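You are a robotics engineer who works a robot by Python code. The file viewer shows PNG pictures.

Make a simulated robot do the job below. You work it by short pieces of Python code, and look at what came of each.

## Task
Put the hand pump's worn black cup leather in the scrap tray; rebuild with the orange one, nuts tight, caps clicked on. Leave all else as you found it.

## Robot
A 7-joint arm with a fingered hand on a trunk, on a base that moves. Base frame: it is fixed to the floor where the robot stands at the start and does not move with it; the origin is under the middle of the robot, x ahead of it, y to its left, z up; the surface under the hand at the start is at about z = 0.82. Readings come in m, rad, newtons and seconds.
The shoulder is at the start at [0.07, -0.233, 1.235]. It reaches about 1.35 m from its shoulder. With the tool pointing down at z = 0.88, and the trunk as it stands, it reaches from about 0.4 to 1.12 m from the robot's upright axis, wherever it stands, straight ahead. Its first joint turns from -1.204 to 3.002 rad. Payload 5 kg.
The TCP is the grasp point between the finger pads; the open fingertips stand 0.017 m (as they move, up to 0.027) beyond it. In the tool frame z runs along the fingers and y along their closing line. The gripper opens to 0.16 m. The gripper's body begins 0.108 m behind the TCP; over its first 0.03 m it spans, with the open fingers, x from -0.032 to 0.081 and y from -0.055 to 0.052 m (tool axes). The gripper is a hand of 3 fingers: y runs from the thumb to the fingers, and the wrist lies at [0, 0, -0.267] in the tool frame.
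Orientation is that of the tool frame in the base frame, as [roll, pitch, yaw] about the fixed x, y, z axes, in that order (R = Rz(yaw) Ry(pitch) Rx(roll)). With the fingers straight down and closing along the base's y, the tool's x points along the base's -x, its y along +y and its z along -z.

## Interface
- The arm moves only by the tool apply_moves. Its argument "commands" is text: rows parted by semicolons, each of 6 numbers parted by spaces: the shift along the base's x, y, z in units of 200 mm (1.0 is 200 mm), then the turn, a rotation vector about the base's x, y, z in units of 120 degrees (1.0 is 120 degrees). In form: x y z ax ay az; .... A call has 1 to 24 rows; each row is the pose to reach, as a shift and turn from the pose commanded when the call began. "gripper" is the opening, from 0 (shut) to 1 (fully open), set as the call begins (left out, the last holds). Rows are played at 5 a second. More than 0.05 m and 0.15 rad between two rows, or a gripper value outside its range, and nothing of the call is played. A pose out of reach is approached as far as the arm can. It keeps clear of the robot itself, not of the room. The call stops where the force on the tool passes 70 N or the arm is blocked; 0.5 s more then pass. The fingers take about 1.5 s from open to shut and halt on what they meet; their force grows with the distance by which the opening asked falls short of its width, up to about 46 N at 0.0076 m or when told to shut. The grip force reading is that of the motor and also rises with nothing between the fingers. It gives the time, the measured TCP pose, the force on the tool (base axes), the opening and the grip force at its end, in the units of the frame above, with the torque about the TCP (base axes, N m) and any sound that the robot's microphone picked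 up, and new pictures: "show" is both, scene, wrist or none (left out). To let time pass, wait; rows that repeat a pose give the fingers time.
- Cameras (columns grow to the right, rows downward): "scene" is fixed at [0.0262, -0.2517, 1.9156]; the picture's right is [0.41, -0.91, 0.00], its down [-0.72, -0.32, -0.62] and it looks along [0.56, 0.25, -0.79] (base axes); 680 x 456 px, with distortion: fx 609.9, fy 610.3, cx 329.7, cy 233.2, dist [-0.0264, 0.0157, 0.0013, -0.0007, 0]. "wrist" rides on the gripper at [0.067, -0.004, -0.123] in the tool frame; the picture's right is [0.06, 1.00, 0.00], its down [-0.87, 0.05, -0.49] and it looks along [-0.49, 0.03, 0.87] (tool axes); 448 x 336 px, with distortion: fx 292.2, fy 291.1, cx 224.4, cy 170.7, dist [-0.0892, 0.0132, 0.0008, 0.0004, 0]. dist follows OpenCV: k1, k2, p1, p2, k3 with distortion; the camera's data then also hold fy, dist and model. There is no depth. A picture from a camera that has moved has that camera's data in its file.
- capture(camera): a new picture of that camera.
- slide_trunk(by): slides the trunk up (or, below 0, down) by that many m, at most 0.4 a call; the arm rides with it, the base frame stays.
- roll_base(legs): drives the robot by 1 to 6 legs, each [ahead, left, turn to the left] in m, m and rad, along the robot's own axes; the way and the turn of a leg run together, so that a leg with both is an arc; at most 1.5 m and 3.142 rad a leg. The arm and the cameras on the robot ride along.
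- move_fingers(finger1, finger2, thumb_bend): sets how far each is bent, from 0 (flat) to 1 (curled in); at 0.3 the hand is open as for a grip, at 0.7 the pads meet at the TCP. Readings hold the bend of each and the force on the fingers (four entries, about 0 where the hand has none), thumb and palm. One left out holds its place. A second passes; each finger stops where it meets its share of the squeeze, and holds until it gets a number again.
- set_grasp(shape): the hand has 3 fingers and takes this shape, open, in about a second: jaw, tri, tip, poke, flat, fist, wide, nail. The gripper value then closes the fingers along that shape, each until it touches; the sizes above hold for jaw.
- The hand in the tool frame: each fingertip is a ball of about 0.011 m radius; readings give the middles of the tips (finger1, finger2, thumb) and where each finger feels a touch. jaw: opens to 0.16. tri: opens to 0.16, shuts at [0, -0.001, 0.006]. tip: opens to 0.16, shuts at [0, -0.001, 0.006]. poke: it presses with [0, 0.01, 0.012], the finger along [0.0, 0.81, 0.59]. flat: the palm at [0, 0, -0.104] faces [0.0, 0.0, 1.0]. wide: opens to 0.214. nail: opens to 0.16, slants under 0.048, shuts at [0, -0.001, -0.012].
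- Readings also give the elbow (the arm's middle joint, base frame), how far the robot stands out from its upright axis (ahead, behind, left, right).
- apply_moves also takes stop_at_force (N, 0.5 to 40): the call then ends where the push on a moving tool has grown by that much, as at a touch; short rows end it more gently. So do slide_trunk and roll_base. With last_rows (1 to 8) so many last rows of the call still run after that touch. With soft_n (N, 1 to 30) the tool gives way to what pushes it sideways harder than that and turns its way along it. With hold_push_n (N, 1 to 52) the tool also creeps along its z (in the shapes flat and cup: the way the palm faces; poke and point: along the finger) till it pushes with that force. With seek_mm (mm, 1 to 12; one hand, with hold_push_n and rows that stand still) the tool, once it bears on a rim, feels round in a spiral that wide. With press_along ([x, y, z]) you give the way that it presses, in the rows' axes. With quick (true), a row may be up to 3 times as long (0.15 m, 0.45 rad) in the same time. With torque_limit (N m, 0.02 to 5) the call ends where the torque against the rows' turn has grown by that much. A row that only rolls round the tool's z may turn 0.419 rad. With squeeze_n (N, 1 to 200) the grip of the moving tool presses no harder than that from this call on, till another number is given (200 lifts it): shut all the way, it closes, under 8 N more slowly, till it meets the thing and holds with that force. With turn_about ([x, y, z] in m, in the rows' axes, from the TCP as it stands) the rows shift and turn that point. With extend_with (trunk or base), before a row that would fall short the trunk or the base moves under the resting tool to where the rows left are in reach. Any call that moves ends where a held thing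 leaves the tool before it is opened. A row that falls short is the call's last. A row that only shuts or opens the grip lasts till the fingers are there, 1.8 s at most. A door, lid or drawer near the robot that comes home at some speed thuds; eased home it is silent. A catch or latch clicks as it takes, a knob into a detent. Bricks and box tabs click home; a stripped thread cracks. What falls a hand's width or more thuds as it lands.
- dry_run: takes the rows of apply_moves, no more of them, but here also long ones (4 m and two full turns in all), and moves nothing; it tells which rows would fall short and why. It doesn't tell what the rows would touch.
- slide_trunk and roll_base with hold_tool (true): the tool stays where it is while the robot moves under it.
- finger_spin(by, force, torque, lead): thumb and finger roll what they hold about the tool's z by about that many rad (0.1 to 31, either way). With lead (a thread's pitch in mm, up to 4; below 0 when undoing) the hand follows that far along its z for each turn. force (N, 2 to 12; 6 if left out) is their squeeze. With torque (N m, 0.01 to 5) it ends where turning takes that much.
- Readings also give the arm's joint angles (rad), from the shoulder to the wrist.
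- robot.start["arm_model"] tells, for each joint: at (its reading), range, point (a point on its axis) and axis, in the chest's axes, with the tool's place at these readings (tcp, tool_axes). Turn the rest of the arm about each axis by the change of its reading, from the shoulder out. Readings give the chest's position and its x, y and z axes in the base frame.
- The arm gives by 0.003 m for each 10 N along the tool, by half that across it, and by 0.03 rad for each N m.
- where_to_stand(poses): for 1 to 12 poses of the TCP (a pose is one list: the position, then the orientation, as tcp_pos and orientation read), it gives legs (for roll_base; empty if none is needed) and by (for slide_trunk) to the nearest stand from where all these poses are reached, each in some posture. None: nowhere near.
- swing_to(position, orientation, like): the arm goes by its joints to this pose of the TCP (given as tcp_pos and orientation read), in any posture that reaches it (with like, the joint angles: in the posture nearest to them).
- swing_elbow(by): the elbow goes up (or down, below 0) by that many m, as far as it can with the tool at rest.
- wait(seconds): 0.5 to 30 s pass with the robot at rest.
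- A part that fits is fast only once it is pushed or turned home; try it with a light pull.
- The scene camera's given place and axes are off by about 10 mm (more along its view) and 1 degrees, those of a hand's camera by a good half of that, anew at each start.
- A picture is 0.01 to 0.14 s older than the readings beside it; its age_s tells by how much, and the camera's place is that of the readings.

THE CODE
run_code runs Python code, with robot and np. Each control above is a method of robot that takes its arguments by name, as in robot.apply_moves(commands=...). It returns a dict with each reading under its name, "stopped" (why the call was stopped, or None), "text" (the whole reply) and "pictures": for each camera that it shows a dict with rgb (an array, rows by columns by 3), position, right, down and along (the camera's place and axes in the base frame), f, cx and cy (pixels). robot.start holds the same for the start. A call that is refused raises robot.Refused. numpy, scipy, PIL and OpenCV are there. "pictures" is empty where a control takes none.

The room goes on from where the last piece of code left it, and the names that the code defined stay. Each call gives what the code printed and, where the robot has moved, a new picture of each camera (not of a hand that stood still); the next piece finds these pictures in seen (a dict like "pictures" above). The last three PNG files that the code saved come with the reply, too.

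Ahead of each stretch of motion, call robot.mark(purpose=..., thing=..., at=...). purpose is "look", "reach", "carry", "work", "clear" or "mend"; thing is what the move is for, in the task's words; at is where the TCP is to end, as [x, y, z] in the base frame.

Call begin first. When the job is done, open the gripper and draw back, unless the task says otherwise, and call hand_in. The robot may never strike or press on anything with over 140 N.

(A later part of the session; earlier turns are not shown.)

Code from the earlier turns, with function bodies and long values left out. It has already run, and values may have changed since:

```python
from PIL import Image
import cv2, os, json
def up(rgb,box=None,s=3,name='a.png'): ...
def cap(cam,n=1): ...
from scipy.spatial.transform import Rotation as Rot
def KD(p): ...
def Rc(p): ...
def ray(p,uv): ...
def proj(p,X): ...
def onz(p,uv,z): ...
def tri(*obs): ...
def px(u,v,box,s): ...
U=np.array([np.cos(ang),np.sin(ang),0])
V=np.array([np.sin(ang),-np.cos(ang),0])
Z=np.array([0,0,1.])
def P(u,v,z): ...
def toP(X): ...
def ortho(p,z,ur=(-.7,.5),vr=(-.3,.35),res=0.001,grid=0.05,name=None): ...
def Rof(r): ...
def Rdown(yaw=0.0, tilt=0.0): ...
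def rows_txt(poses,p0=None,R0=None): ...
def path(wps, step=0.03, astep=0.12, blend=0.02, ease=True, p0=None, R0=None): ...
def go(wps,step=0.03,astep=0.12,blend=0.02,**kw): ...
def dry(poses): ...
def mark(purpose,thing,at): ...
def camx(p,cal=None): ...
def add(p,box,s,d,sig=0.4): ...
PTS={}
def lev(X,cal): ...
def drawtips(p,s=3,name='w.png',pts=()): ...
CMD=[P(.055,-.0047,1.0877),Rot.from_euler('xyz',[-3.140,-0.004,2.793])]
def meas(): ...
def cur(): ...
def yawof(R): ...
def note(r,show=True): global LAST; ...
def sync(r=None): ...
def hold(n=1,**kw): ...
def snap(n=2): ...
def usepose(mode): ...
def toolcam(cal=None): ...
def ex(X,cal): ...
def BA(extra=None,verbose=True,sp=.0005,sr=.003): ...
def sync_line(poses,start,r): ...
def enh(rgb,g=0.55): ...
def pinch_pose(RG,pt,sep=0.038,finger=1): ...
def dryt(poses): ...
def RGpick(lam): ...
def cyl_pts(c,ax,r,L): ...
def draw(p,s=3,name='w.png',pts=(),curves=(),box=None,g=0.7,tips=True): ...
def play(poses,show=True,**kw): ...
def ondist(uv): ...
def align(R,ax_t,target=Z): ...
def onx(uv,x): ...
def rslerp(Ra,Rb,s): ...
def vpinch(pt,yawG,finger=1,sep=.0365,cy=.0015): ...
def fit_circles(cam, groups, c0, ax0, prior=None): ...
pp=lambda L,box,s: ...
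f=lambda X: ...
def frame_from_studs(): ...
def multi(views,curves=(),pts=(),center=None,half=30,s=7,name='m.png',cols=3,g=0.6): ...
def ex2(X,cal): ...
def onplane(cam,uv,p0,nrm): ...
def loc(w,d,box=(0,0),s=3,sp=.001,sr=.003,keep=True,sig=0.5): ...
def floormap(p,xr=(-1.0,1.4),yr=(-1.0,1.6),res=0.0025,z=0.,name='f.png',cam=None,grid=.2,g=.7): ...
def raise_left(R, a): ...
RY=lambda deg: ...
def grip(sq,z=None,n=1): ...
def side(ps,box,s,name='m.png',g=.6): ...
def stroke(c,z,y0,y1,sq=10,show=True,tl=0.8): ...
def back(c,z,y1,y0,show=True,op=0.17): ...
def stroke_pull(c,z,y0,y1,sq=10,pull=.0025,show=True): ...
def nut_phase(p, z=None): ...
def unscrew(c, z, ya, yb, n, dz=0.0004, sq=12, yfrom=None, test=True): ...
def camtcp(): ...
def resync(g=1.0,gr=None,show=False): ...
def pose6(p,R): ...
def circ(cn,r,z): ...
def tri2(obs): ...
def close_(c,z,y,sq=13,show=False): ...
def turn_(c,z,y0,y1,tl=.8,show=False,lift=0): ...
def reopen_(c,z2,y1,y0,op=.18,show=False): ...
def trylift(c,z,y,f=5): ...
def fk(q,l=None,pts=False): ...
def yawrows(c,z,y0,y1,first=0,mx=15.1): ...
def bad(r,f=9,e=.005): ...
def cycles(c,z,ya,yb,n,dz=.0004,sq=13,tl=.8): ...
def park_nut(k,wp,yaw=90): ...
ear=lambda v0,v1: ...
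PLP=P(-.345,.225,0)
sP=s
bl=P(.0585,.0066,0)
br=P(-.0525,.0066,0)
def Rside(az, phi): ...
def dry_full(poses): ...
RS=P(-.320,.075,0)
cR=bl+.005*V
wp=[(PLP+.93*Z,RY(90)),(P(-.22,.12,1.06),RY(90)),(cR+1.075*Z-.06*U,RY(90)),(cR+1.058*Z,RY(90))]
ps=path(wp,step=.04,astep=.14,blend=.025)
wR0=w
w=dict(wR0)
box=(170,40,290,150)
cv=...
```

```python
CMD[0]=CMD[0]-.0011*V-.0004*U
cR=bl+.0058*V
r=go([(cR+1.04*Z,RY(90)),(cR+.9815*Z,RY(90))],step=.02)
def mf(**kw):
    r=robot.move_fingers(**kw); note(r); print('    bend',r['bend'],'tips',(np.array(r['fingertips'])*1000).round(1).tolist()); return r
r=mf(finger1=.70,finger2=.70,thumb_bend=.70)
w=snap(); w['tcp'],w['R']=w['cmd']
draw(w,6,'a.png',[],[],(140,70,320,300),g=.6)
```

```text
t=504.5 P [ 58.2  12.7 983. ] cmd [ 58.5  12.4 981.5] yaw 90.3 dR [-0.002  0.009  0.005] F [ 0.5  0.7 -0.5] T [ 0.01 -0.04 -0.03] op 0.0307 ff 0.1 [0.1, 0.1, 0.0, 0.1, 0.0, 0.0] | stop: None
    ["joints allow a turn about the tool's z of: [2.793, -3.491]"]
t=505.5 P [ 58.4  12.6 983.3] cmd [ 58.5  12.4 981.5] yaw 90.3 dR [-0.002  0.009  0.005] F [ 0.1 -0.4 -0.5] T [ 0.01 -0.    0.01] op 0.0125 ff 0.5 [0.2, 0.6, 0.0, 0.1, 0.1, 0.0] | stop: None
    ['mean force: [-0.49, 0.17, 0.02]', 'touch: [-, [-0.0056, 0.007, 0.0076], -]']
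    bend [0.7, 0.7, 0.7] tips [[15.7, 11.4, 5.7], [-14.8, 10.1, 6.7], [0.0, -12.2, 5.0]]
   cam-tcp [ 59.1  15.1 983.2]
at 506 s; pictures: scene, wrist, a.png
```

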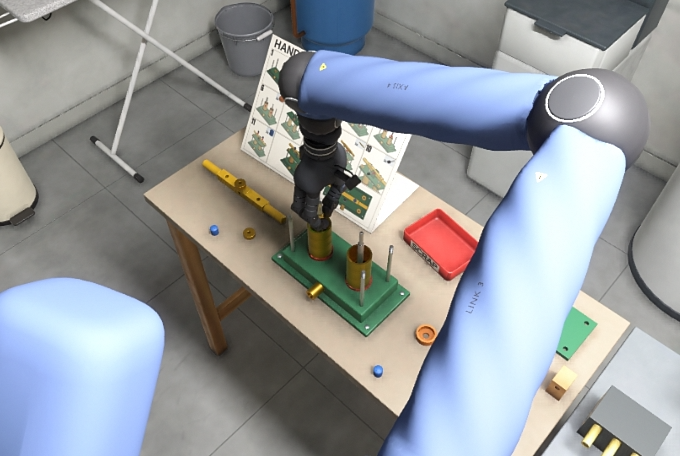

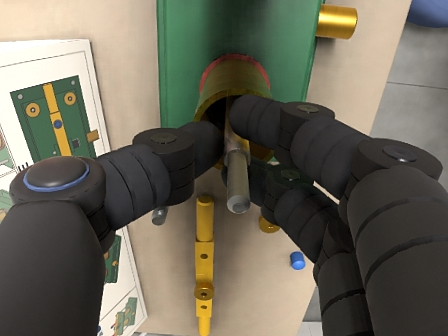

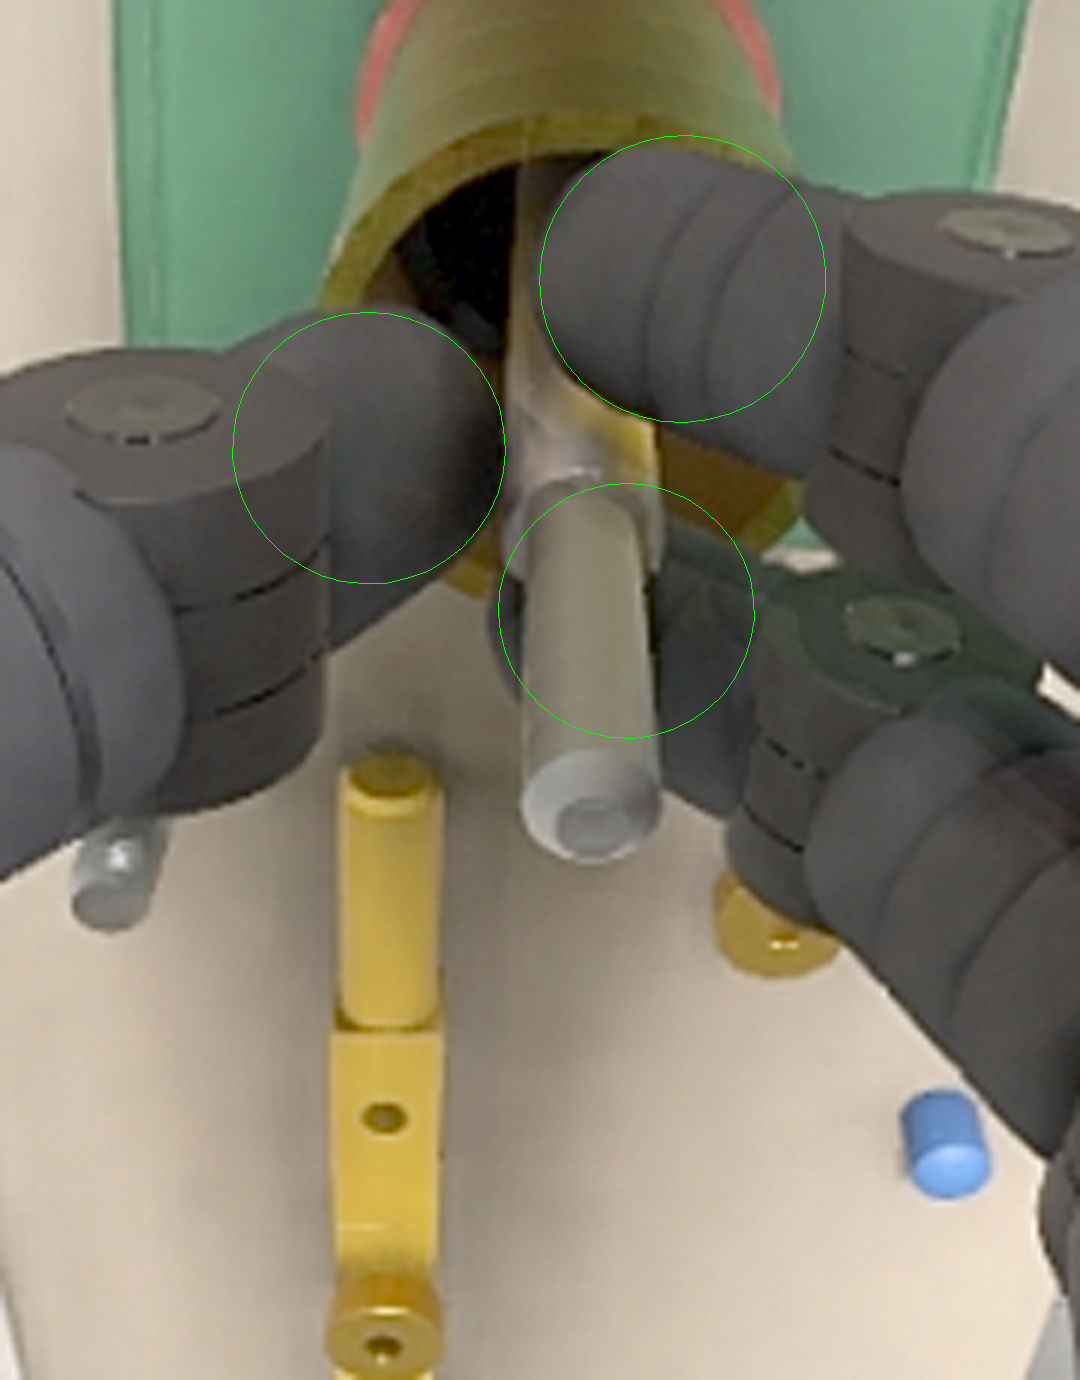

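```python
r=mf(finger1=.706,finger2=.704,thumb_bend=.710)
w=snap(); w['tcp'],w['R']=w['cmd']
draw(w,6,'a.png',[],[],(140,70,320,250),g=.6)
```

```text
t=506.9 P [ 58.4  12.7 983.2] cmd [ 58.5  12.4 981.5] yaw 90.3 dR [-0.002  0.009  0.005] F [-0.6  0.2 -0.1] T [-0.02  0.02  0.01] op 0.0104 ff 1.5 [0.8, 1.3, 0.0, 0.0, 0.8, 0.1] | stop: None
    ['mean force: [-0.06, 0.18, 0.14]', 'touch: [[0.0058, 0.0091, 0.0062], [-0.0057, 0.0068, 0.0056], [-0.0004, 0.0018, 0.0043]]']
    bend [0.7, 0.71, 0.71] tips [[15.4, 9.7, 7.2], [-14.6, 8.9, 4.6], [0.2, -10.7, 4.4]]
   cam-tcp [ 59.   15.2 983.1]
at 507 s; pictures: scene, wrist, a.png
```

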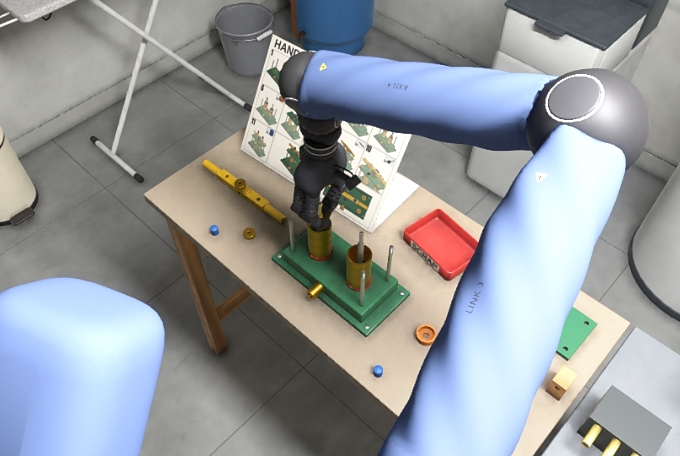

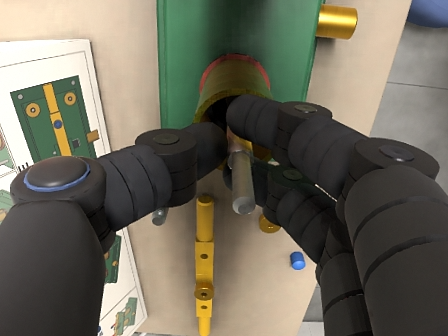

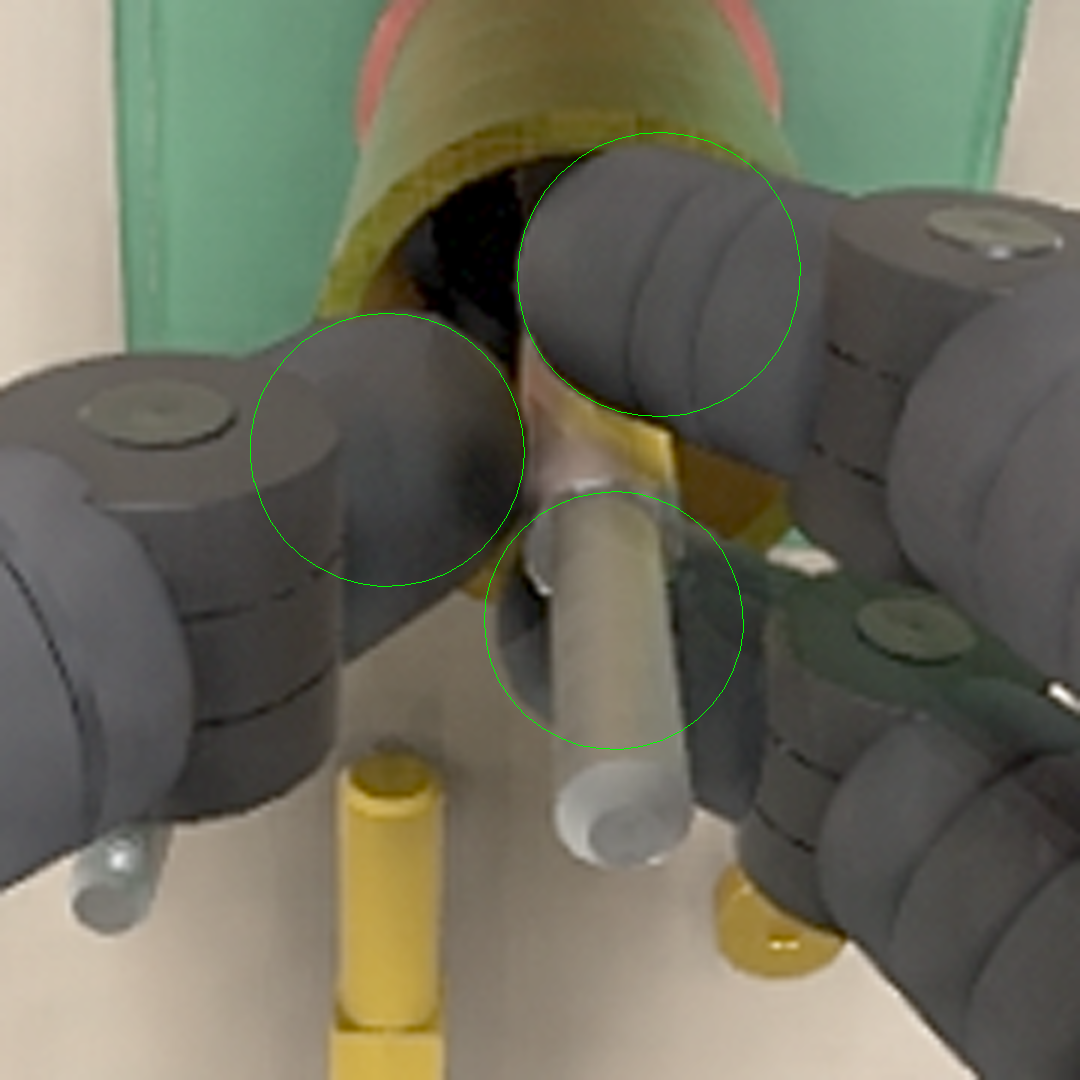

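```python
w0=w
mark('carry','piston rod with the black cup leather',cR+1.13*Z)
r=play([(cR+z*Z,RY(90)) for z in (.985,.991,.9965)])
w1=snap(); w1['tcp'],w1['R']=w1['cmd']
r=hold(4)
w2=snap(); w2['tcp'],w2['R']=w2['cmd']
tl=[]
for v in (w0,w1,w2):
    draw(v,4,'_t.png',[],[],(180,60,290,240),g=.6,tips=False); tl.append(np.array(Image.open('_t.png')))
os.remove('_t.png'); Image.fromarray(np.hstack(tl)).save('m.png')
```

```text
t=508.3 P [ 57.8  14.  996.5] cmd [ 57.8  14.  996.5] yaw 90.3 dR [0. 0. 0.] F [ 0.4 -0.   0. ] T [ 0.03  0.02 -0.01] op 0.0106 ff 1.0 [0.6, 1.1, 0.1, 0.0, 0.1, 0.1] | stop: stopped in row 3: the held thing left the tool; the commanded pose is now the measured one
    ['touch: [[0.0061, 0.0077, 0.007], [-0.0063, 0.0084, 0.0075], -]', "joints allow a turn about the tool's z of: [2.793, -3.491]", 'stopped in row 3: the held thing left the tool; the commanded pose is now the measured one']
   cam-tcp [ 58.5  14.1 997.8]
t=509.6 P [ 57.8  13.9 996.6] cmd [ 57.8  13.9 996.6] yaw 90.3 dR [0. 0. 0.] F [-0.4 -0.1  0.1] T [0.02 0.   0.03] op 0.0111 ff 1.0 [0.5, 1.1, 0.0, 0.1, 0.0, 0.1] | stop: stopped in row 4: the held thing left the tool; the commanded pose is now the measured one
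    ['mean force: [-0.3, 0.34, 0.35]', 'touch: [[0.0069, 0.0083, 0.0066], [-0.0061, 0.0044, 0.0067], -]', "joints allow a turn about the tool's z of: [2.793, -3.491]", 'stopped in row 4: the held thing left the tool; the commanded pose is now the measured one']
   cam-tcp [ 58.5  14.1 997.9]
at 510 s; pictures: scene, wrist, m.png
```

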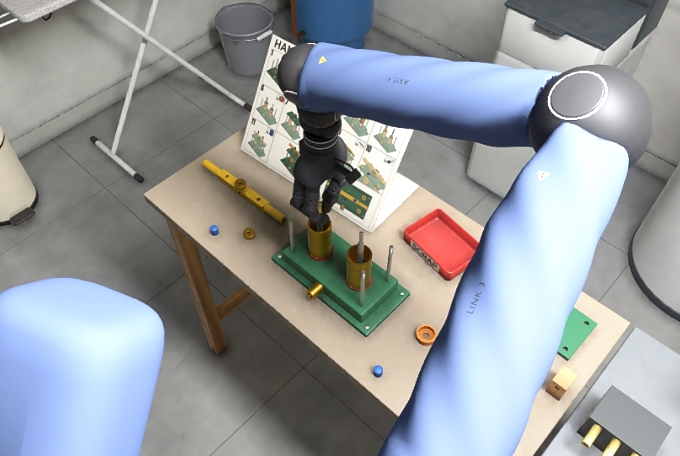

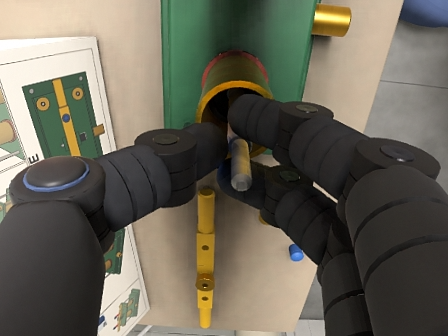

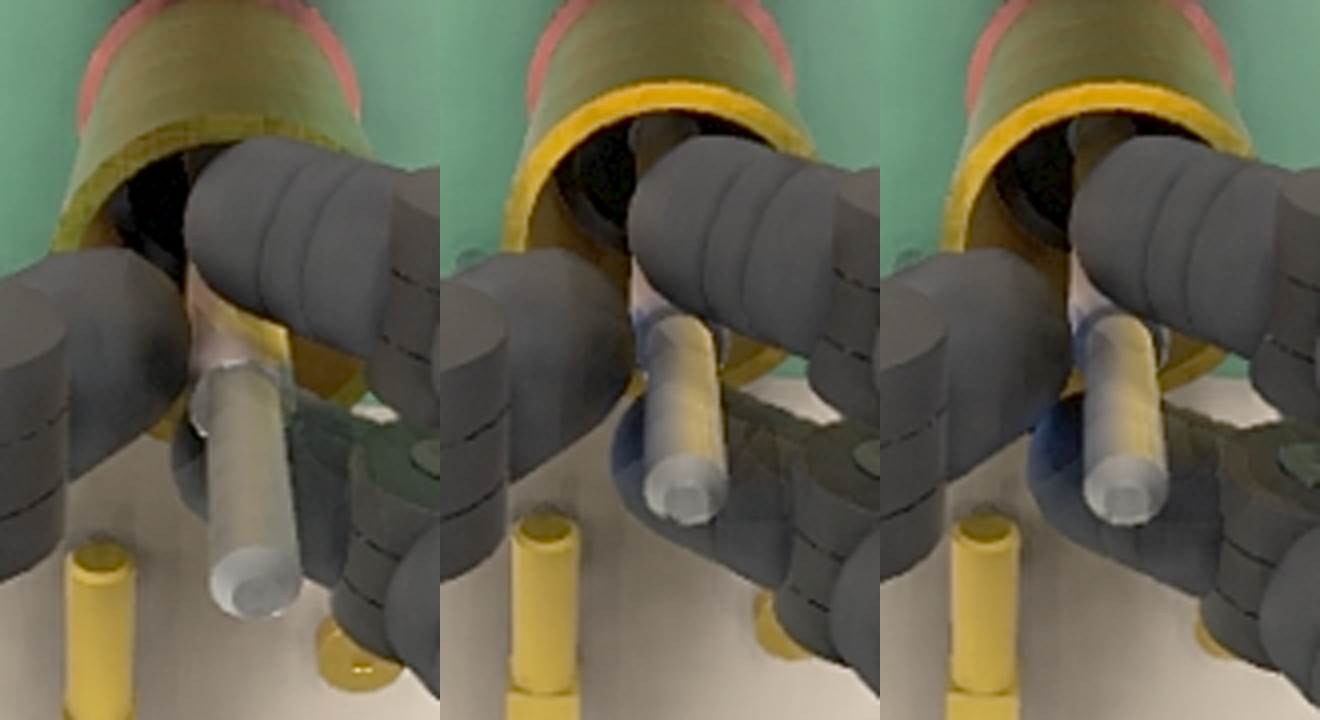

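```python
mark('mend','piston rod with the black cup leather',bl+.0075*U+.981*Z)
r=mf(finger1=.655,finger2=.58,thumb_bend=.66)
cR=bl+.0075*U+.0005*V
r=go([(cR+.9805*Z,RY(90))],step=.008)
w=snap(); w['tcp'],w['R']=w['cmd']
def toolpt(w,X): return w['tcp']+w['R'].apply(X)
ztip=w['tcp'][2]-1.026; zsh=w['tcp'][2]-.9914
draw(w,6,'a.png',[toolpt(w,[.0075,0,ztip]),toolpt(w,[.0075,0,zsh])],[circ(bl,.025,.959),circ(bl,.021,.959),circ(bl,.006,.9914),circ(bl,.004,1.023)],(140,50,320,250),g=.6)
```

```text
t=510.7 P [ 57.8  14.  996.4] cmd [ 57.8  13.9 996.6] yaw 90.3 dR [0. 0. 0.] F [-0.3  0.  -0.4] T [ 0.02 -0.01  0.  ] op 0.0292 ff 0.0 [0.0, 0.0, 0.0, 0.0, 0.0, 0.1] | stop: None
    ['mean force: [-0.06, 0.3, 0.16]']
    bend [0.65, 0.57, 0.66] tips [[15.2, 20.5, 5.4], [-15.0, 37.0, 5.5], [0.4, -20.1, 4.8]]
t=511.8 P [ 65.9   7.1 979.7] cmd [ 66.    7.1 980.5] yaw 90.2 dR [ 0.004 -0.004  0.004] F [ 0.2 -0.5  0.8] T [ 0.02  0.   -0.01] op 0.0285 ff 0.1 [0.0, 0.0, 0.0, 0.1, 0.1, 0.1] | stop: None
    ["joints allow a turn about the tool's z of: [2.793, -3.491]"]
   cam-tcp [ 65.7   8.3 981.1]
at 512 s; pictures: scene, wrist, a.png
```

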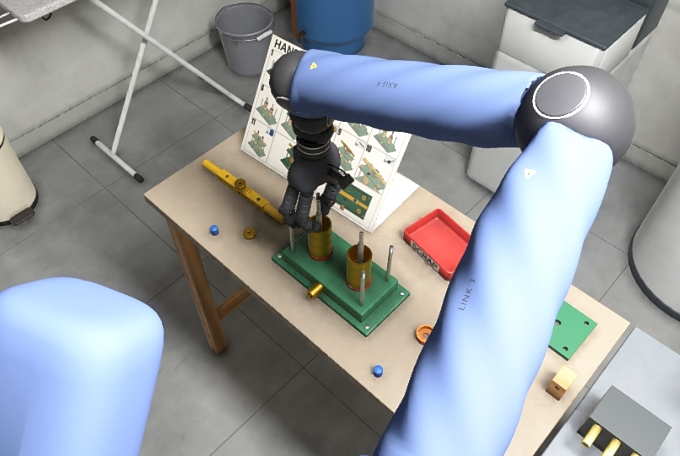

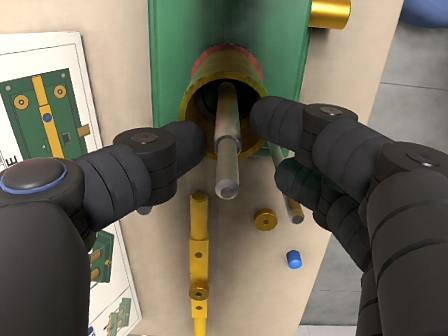

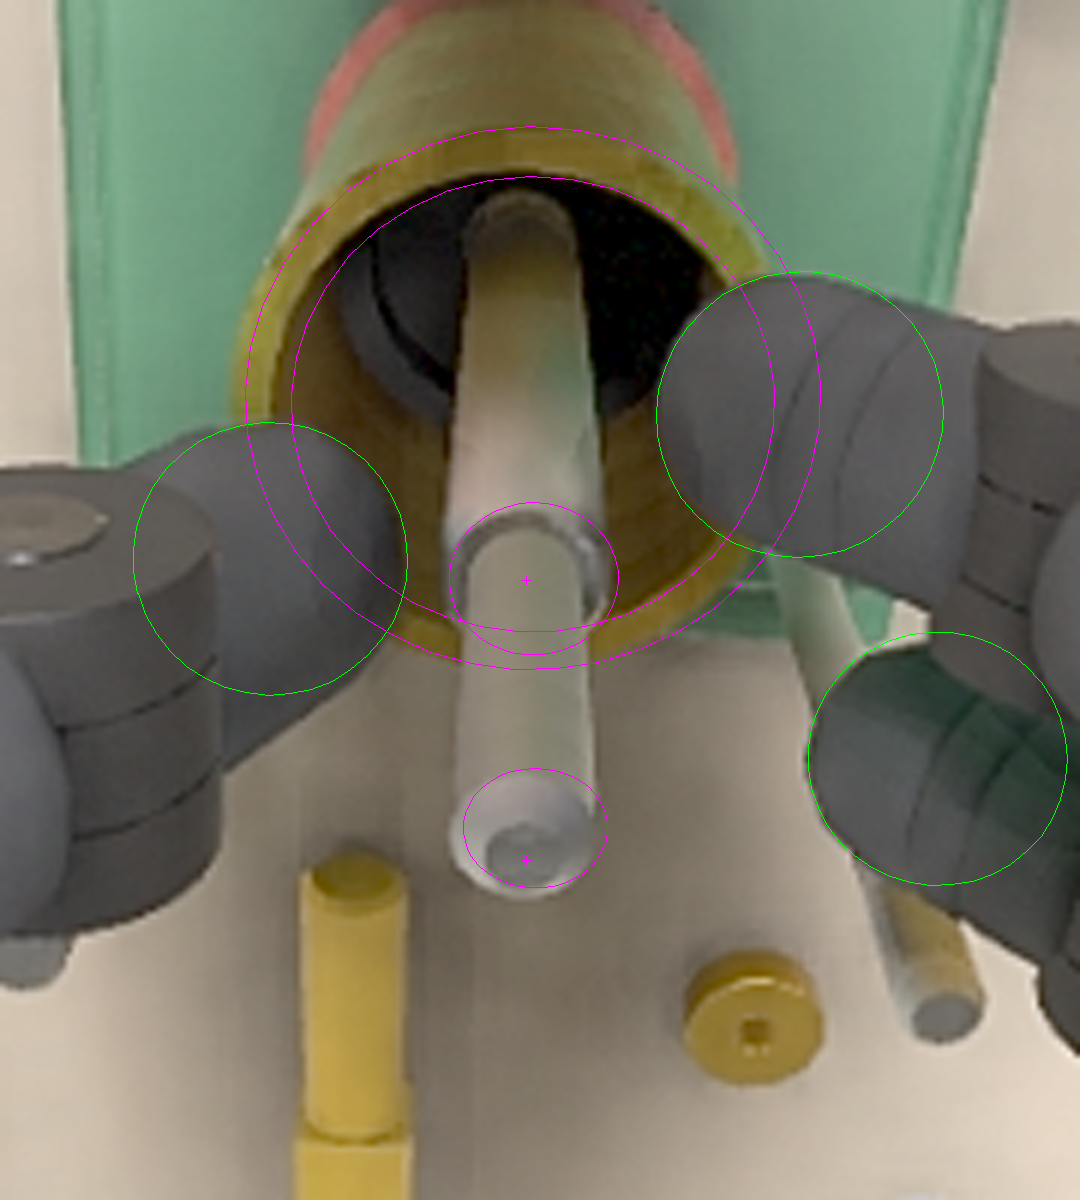

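```python
r=mf(finger1=.70,thumb_bend=.697)
w=snap(); w['tcp'],w['R']=w['cmd']
draw(w,6,'a.png',[toolpt(w,[.0075,0,ztip]),toolpt(w,[.0075,0,zsh])],[],(140,50,320,250),g=.6)
```

```text
t=513.1 P [ 65.6   7.4 979.6] cmd [ 66.    7.1 980.5] yaw 90.2 dR [ 0.004 -0.004  0.004] F [-0.7 -0.9 -0.1] T [-0.01 -0.02 -0.02] op 0.0142 ff 6.1 [5.9, 0.0, 0.0, 0.0, 5.8, 0.1] | stop: None
    ['mean force: [-0.3, -0.07, 0.29]', 'touch: [[0.0097, 0.0053, 0.0073], -, [0.0037, -0.0062, 0.0048]]']
    bend [0.7, 0.57, 0.69] tips [[14.4, 10.0, 6.6], [-15.0, 37.0, 5.5], [-0.1, -15.2, 5.5]]
   cam-tcp [ 65.5   8.4 981. ]
at 513 s; pictures: scene, wrist, a.png
```

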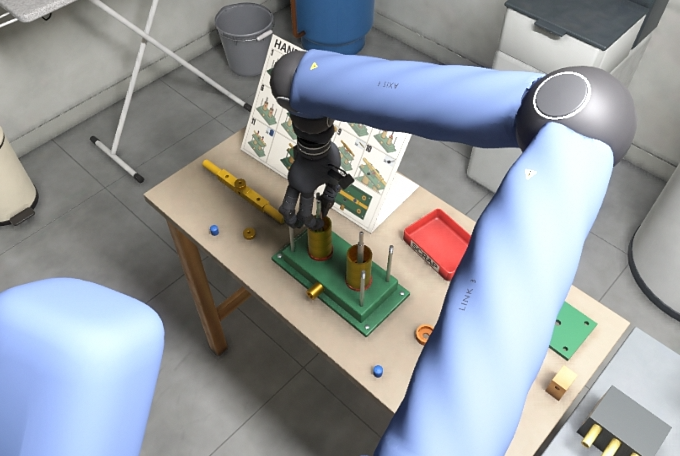

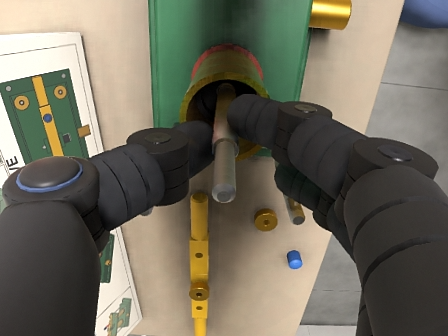

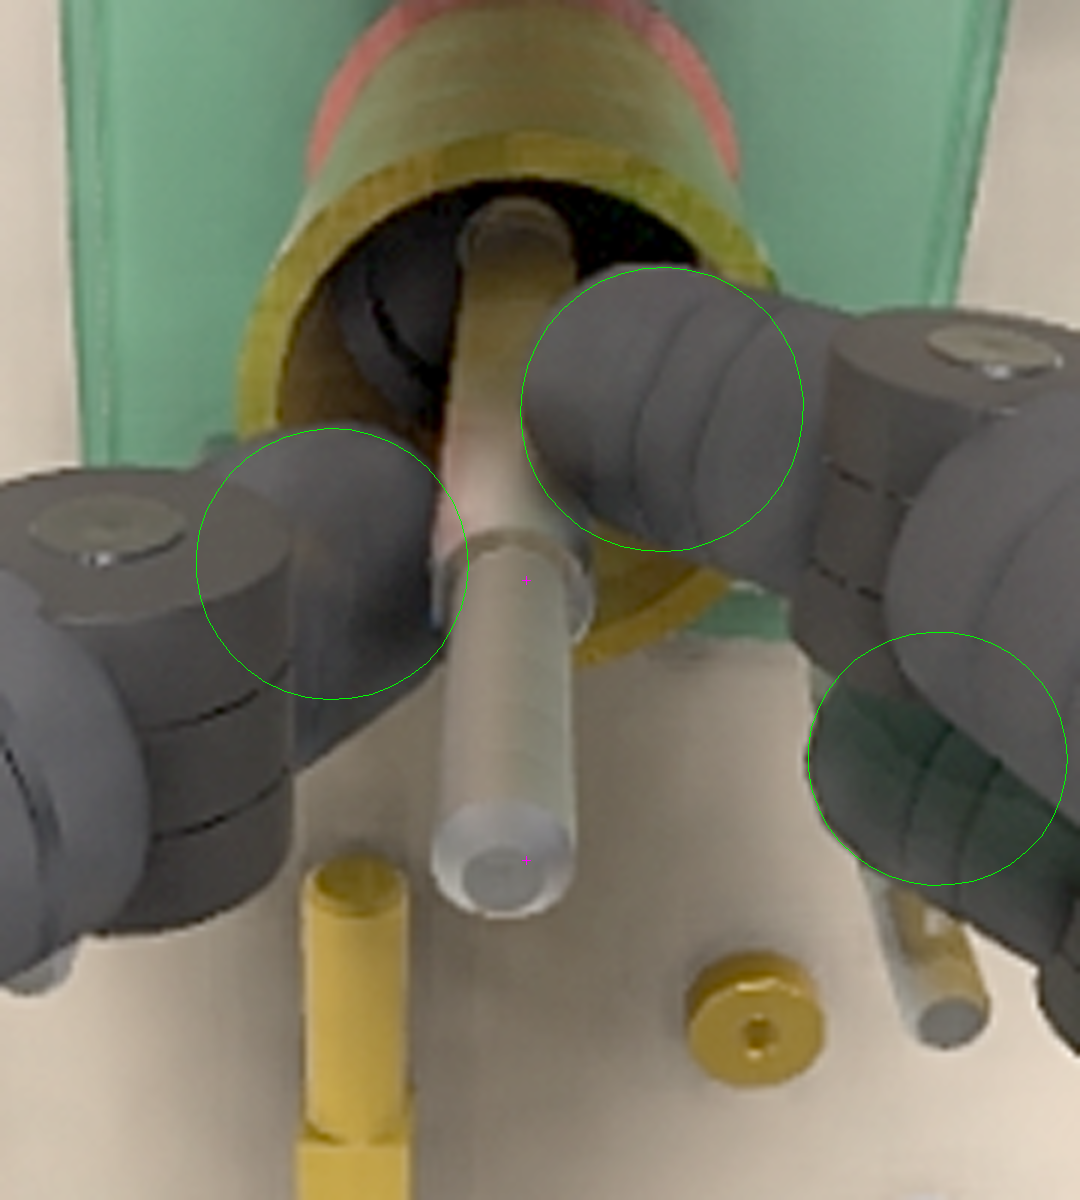

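```python
w0=w
mark('carry','piston rod with the black cup leather',cR+1.13*Z)
r=play([(cR+z*Z,RY(90)) for z in (.984,.990,.996,1.000)])
w1=snap(); w1['tcp'],w1['R']=w1['cmd']
tl=[]
for v in (w0,w1):
    draw(v,5,'_t.png',[toolpt(v,[.0075,0,ztip]),toolpt(v,[.0075,0,zsh])],[],(170,50,290,230),g=.6,tips=False); tl.append(np.array(Image.open('_t.png')))
os.remove('_t.png'); Image.fromarray(np.hstack(tl)).save('m.png')
print(r['fingertips'])
```

```text
t=514.9 P [  66.8    7.3 1000.3] cmd [  66.     7.1 1000. ] yaw 90.2 dR [ 0.004 -0.004  0.004] F [ 1.  -0.5 -1.7] T [-0.01  0.04  0.01] op 0.0142 ff 5.0 [5.4, 0.0, 0.1, 0.0, 5.6, 0.0] | stop: None
    ['touch: [[0.0091, 0.0044, 0.0069], -, [0.0035, -0.0057, 0.0056]]', "joints allow a turn about the tool's z of: [2.793, -3.491]"]
   cam-tcp [  67.     8.1 1001. ]
[[0.0144, 0.01, 0.0066], [-0.015, 0.037, 0.0055], [-0.0001, -0.0152, 0.0055]]
at 515 s; pictures: scene, wrist, m.png
```

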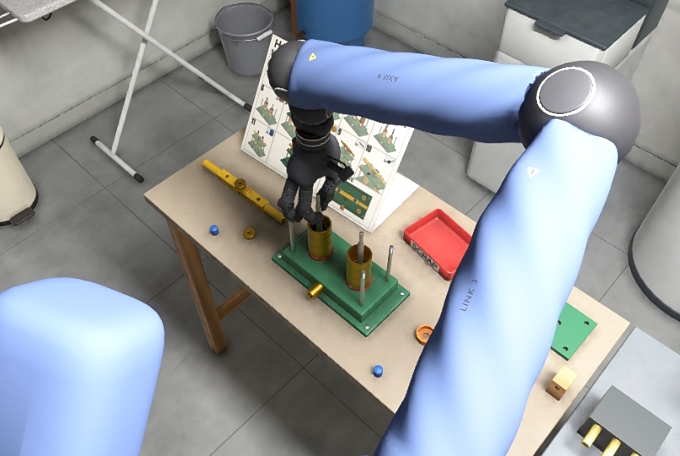

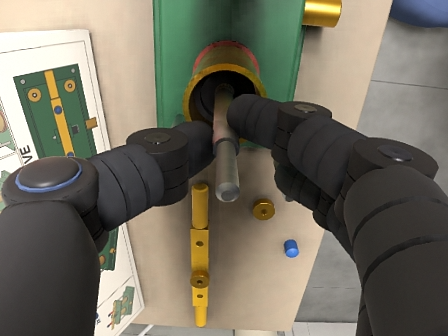

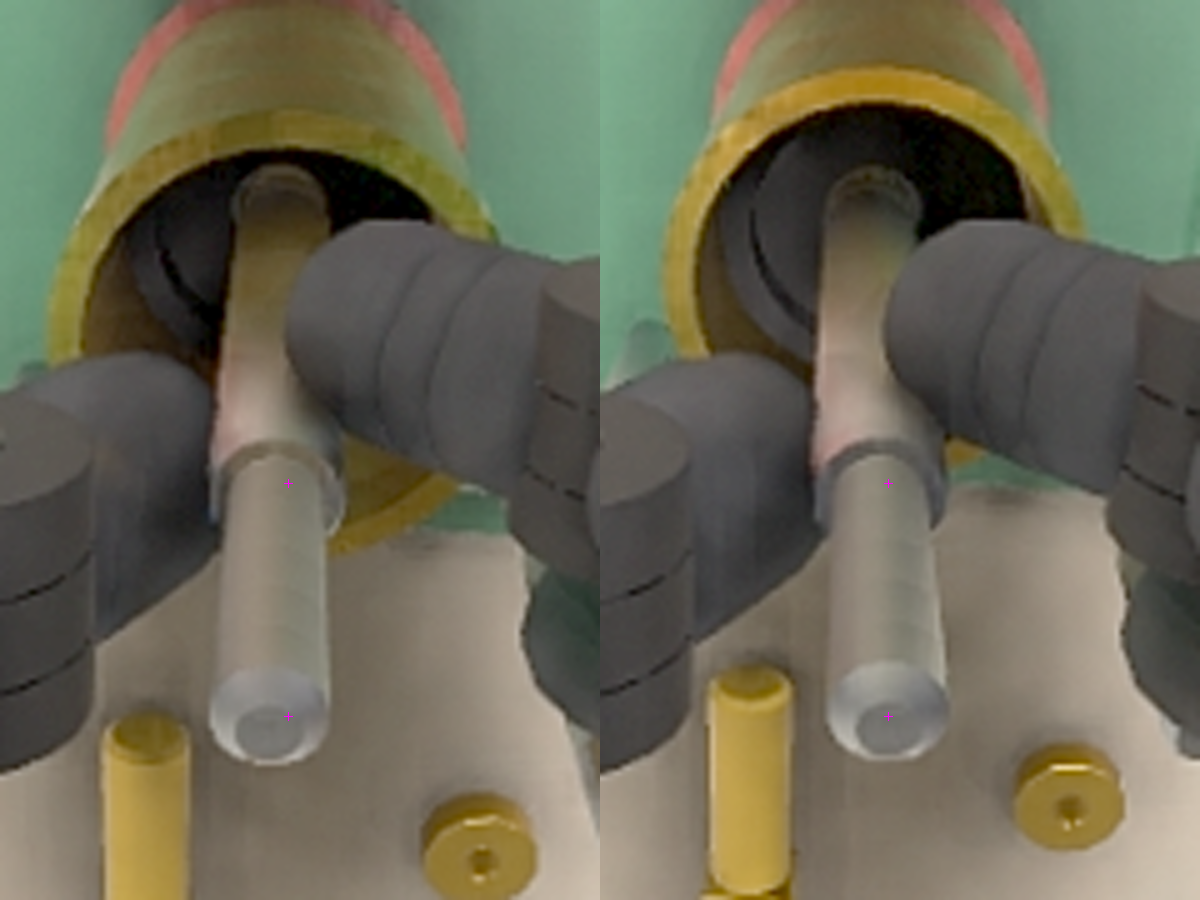

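```python
r=play([(cR+z*Z,RY(90)) for z in (1.006,1.016,1.027,1.037,1.043)])
w2=snap(); w2['tcp'],w2['R']=w2['cmd']
tl=[]
for v in (w1,w2):
    draw(v,5,'_t.png',[toolpt(v,[.0075,0,ztip]),toolpt(v,[.0075,0,zsh])],[],(170,50,290,230),g=.6,tips=False); tl.append(np.array(Image.open('_t.png')))
os.remove('_t.png'); Image.fromarray(np.hstack(tl)).save('m.png')
s=cap('scene',3); up(enh(s['rgb'],.6),(280,160,370,270),9,'s.png')
```

```text
t=516.3 P [  66.1    7.9 1043.6] cmd [  66.     7.1 1043. ] yaw 90.2 dR [ 0.003 -0.007  0.003] F [ 0.5 -0.3 -2.2] T [-0.   -0.01  0.01] op 0.0142 ff 6.0 [5.5, 0.1, 0.0, 0.1, 5.6, 0.1] | stop: None
    ['touch: [[0.0094, 0.0048, 0.007], -, [0.0033, -0.0061, 0.0053]]', "joints allow a turn about the tool's z of: [2.793, -3.491]"]
   cam-tcp [  67.4    8.7 1043.6]
at 516 s; pictures: scene, wrist, m.png, s.png
```

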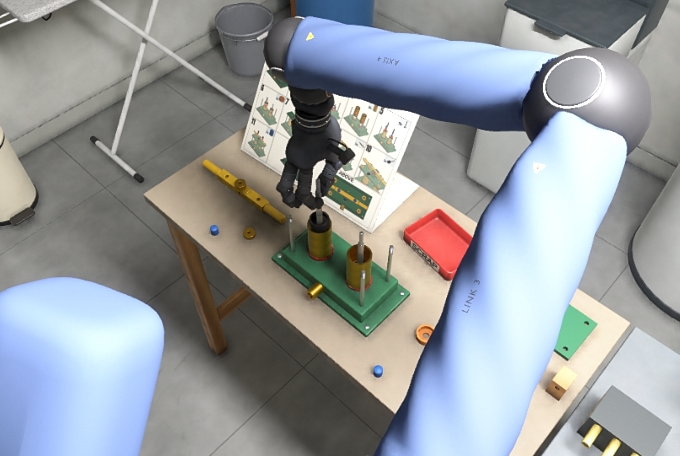

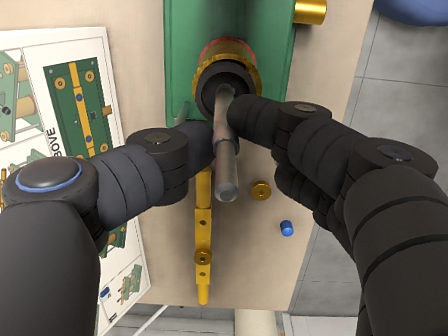

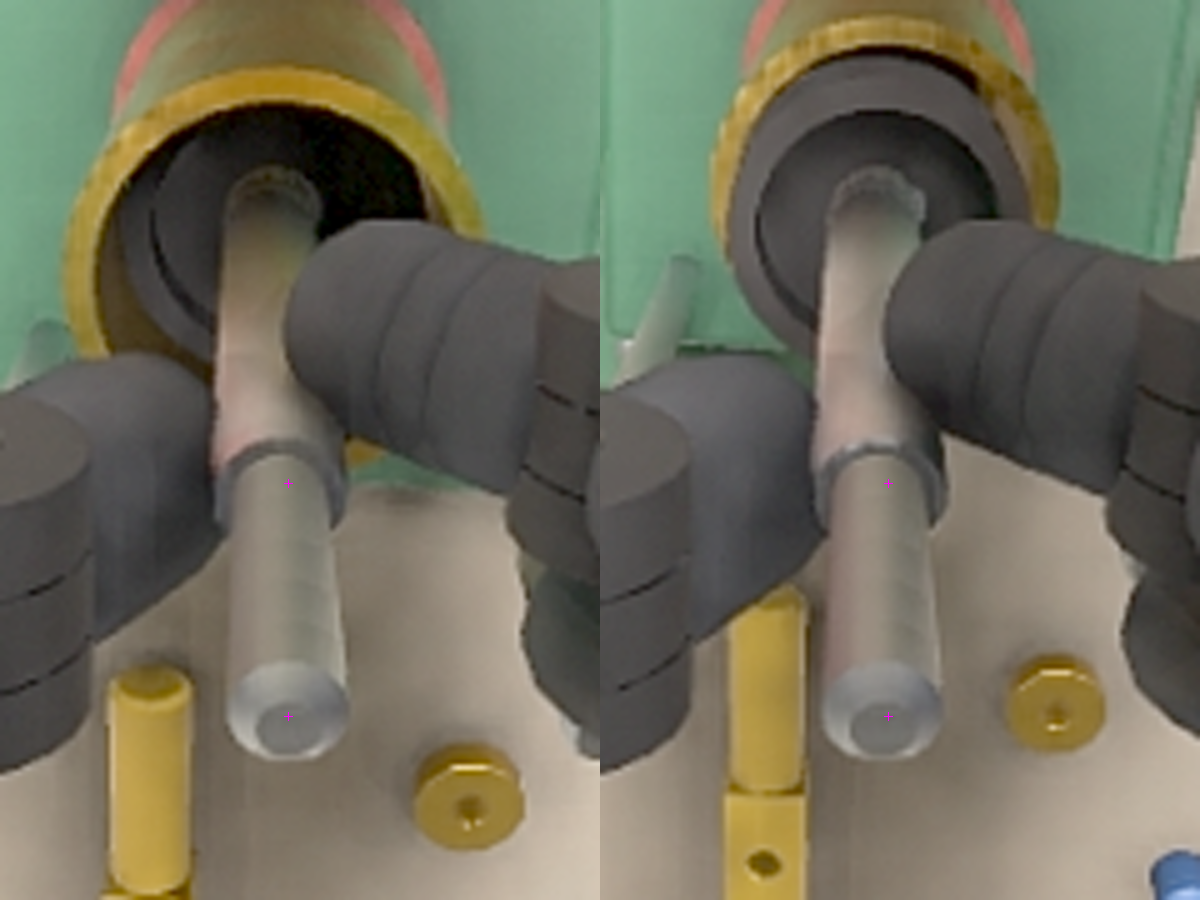

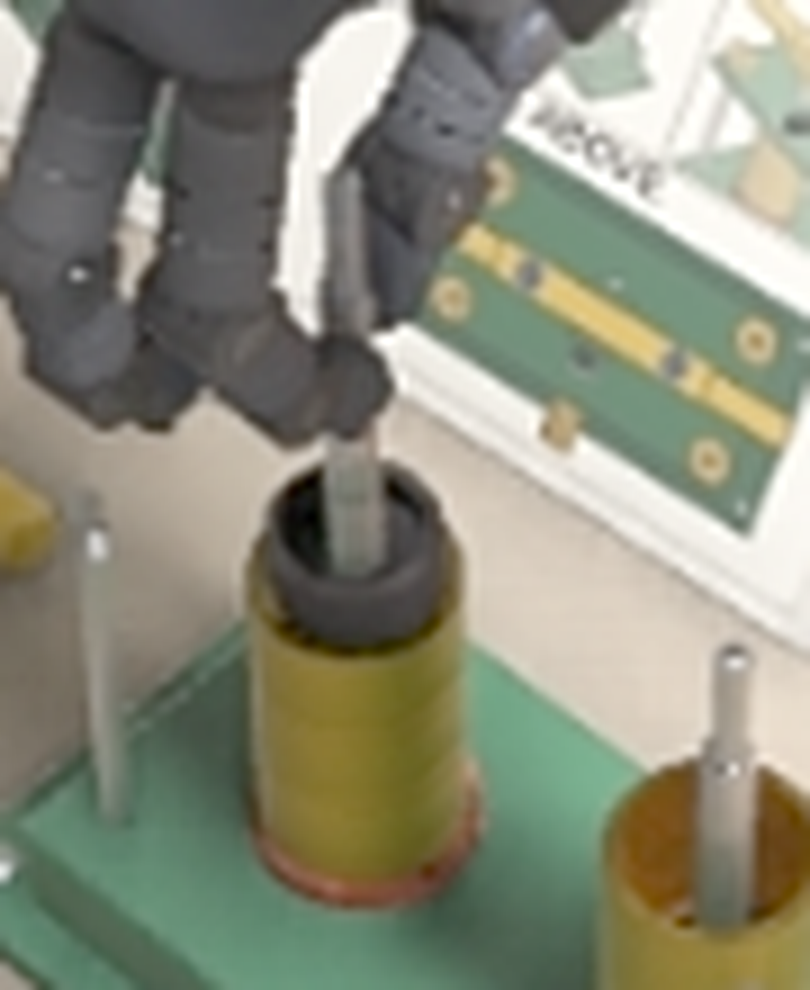

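```python
RS=P(-.320,.075,0); cS=RS+.0065*U-.0005*V
wp=[(cR+1.15*Z,RY(90)),(P(-.12,.035,1.155),RY(90)),(cS+1.08*Z+.02*U,RY(90)),(cS+1.02*Z,RY(90)),(cS+.955*Z,RY(90))]
ps=path(wp,step=.026,astep=.14,blend=.03)
print(len(ps),dryt(ps[::2]))
print(np.round([toP(p)*1000 for p,_ in ps[:10]],0).tolist())
mark('carry','piston rod with the black cup leather',cS+.91*Z)
r=play(ps[:24])
if len(ps)>24 and not r['stopped']: r=play(ps[24:])
w3=snap(); w3['tcp'],w3['R']=w3['cmd']
tl=[]
for v in (w2,w3):
    draw(v,5,'_t.png',[toolpt(v,[.0075,0,ztip]),toolpt(v,[.0075,0,zsh])],[],(170,50,290,230),g=.6,tips=False); tl.append(np.array(Image.open('_t.png')))
os.remove('_t.png'); Image.fromarray(np.hstack(tl)).save('m.png')
s=cap('scene',6); uv=proj(camx(s),RS+.9*Z); x0,y0=int(uv[0])-40,int(uv[1])-55
draw(s,10,'s.png',[RS+z*Z for z in (.82,.84,.86,.88,.90)],[],(x0,y0,x0+80,y0+100),g=.7)
```

```text
25 every row is in reach
[[66.0, 7.0, 1057.0], [66.0, 7.0, 1083.0], [66.0, 7.0, 1108.0], [64.0, 7.0, 1133.0], [46.0, 10.0, 1150.0], [21.0, 14.0, 1151.0], [-5.0, 18.0, 1152.0], [-30.0, 21.0, 1153.0], [-55.0, 25.0, 1153.0], [-80.0, 29.0, 1154.0]]
t=522.2 P [-314.    74.7  962.4] cmd [-313.5   74.5  962.7] yaw 90.3 dR [ 0.001 -0.006  0.005] F [-0.8  0.3 -1.1] T [ 0.01 -0.    0.  ] op 0.0141 ff 5.1 [5.3, 0.0, 0.0, 0.0, 5.4, 0.1] | stop: None
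    ['touch: [[0.0083, 0.004, 0.0059], -, [0.0039, -0.0065, 0.0054]]', "joints allow a turn about the tool's z of: [2.967, -2.967]"]
t=522.9 P [-314.7   73.9  954.7] cmd [-313.5   74.5  955. ] yaw 90.2 dR [ 0.001 -0.004  0.004] F [-1.  -0.4 -1.2] T [ 0.02  0.   -0.05] op 0.0141 ff 4.9 [5.3, 0.0, 0.0, 0.0, 5.5, 0.0] | stop: None
    ['touch: [[0.0094, 0.0036, 0.0061], -, [0.0047, -0.0057, 0.0047]]', "joints allow a turn about the tool's z of: [2.967, -2.967]"]
   cam-tcp [-313.5   75.1  955.2]
at 523 s; pictures: scene, wrist, m.png, s.png
```

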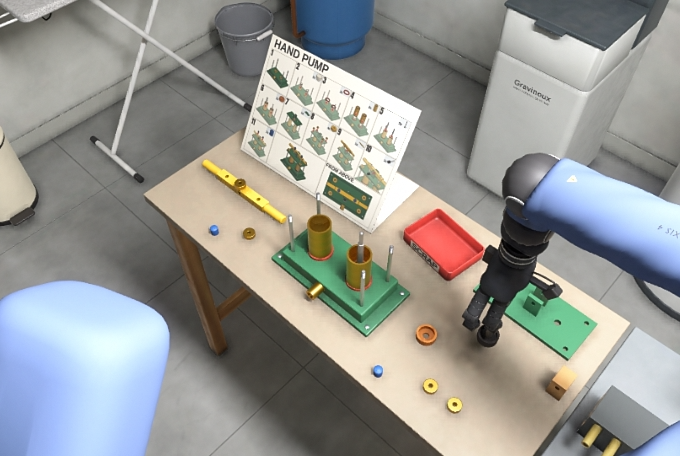

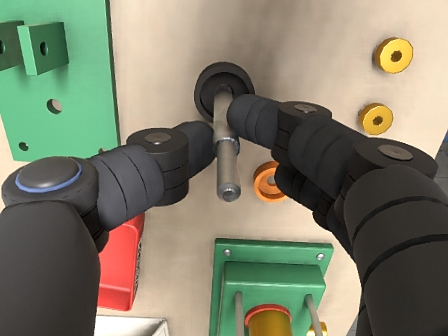

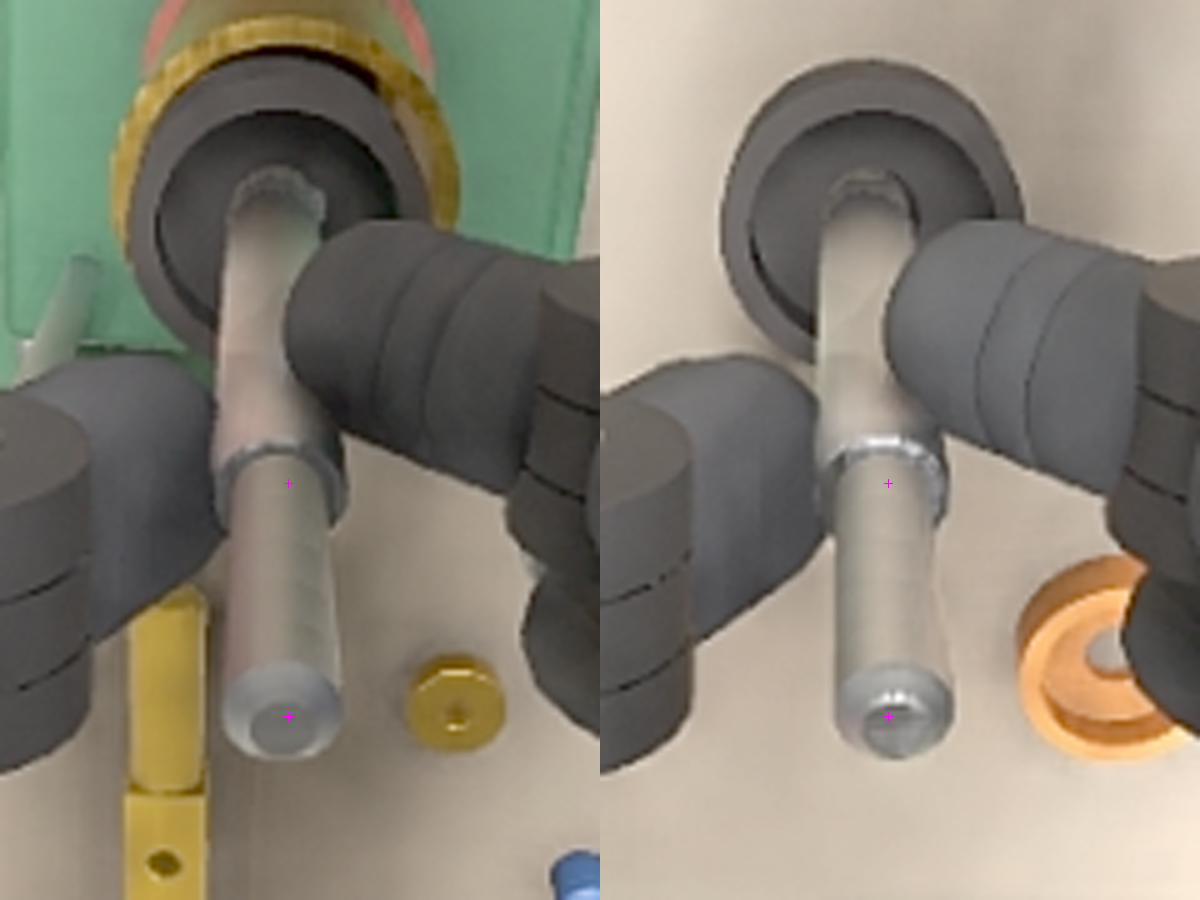

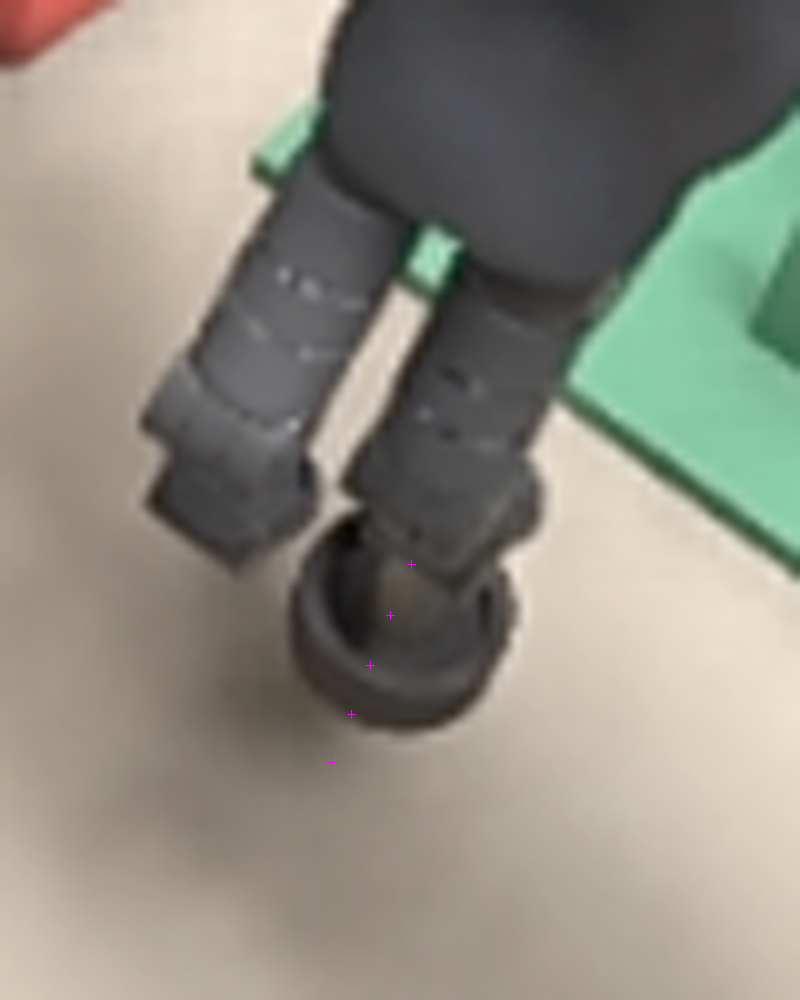

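```python
r=play([(cS+z*Z,RY(90)) for z in (.947,.938,.932)],show=False)
r=play([(cS+z*Z,RY(90)) for z in np.arange(.929,.895,-.003)],stop_at_force=2.0)
w4=snap(); w4['tcp'],w4['R']=w4['cmd']
tl=[]
for v in (w3,w4):
    draw(v,5,'_t.png',[toolpt(v,[.0075,0,ztip]),toolpt(v,[.0075,0,zsh])],[],(170,50,290,230),g=.6,tips=False); tl.append(np.array(Image.open('_t.png')))
os.remove('_t.png'); Image.fromarray(np.hstack(tl)).save('m.png')
s=cap('scene',6); uv=proj(camx(s),RS+.86*Z); x0,y0=int(uv[0])-40,int(uv[1])-55
draw(s,10,'s.png',[RS+z*Z for z in (.82,.84,.86,.88,.90)],[],(x0,y0,x0+80,y0+100),g=.7)
```

```text
t=526.0 P [-315.    75.5  913.6] cmd [-313.5   74.5  913.6] yaw 90.4 dR [ 0.001 -0.005  0.006] F [ 0.3  0.6 -0.7] T [-0.01  0.    0.  ] op 0.014 ff 5.6 [5.9, 0.0, 0.1, 0.1, 6.3, 0.0] | stop: stopped in row 8: the force on the tool changed by as much as was asked; the commanded pose now lies on the row's line, as far along as the tool got
    ['touch: [[0.0099, 0.0037, 0.0063], -, [0.0036, -0.0058, 0.0049]]', "joints allow a turn about the tool's z of: [2.967, -2.967]", "stopped in row 8: the force on the tool changed by as much as was asked; the commanded pose now lies on the row's line, as far along as the tool got"]
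   cam-tcp [-313.7   75.4  914.3]
at 526 s; pictures: scene, wrist, m.png, s.png
```

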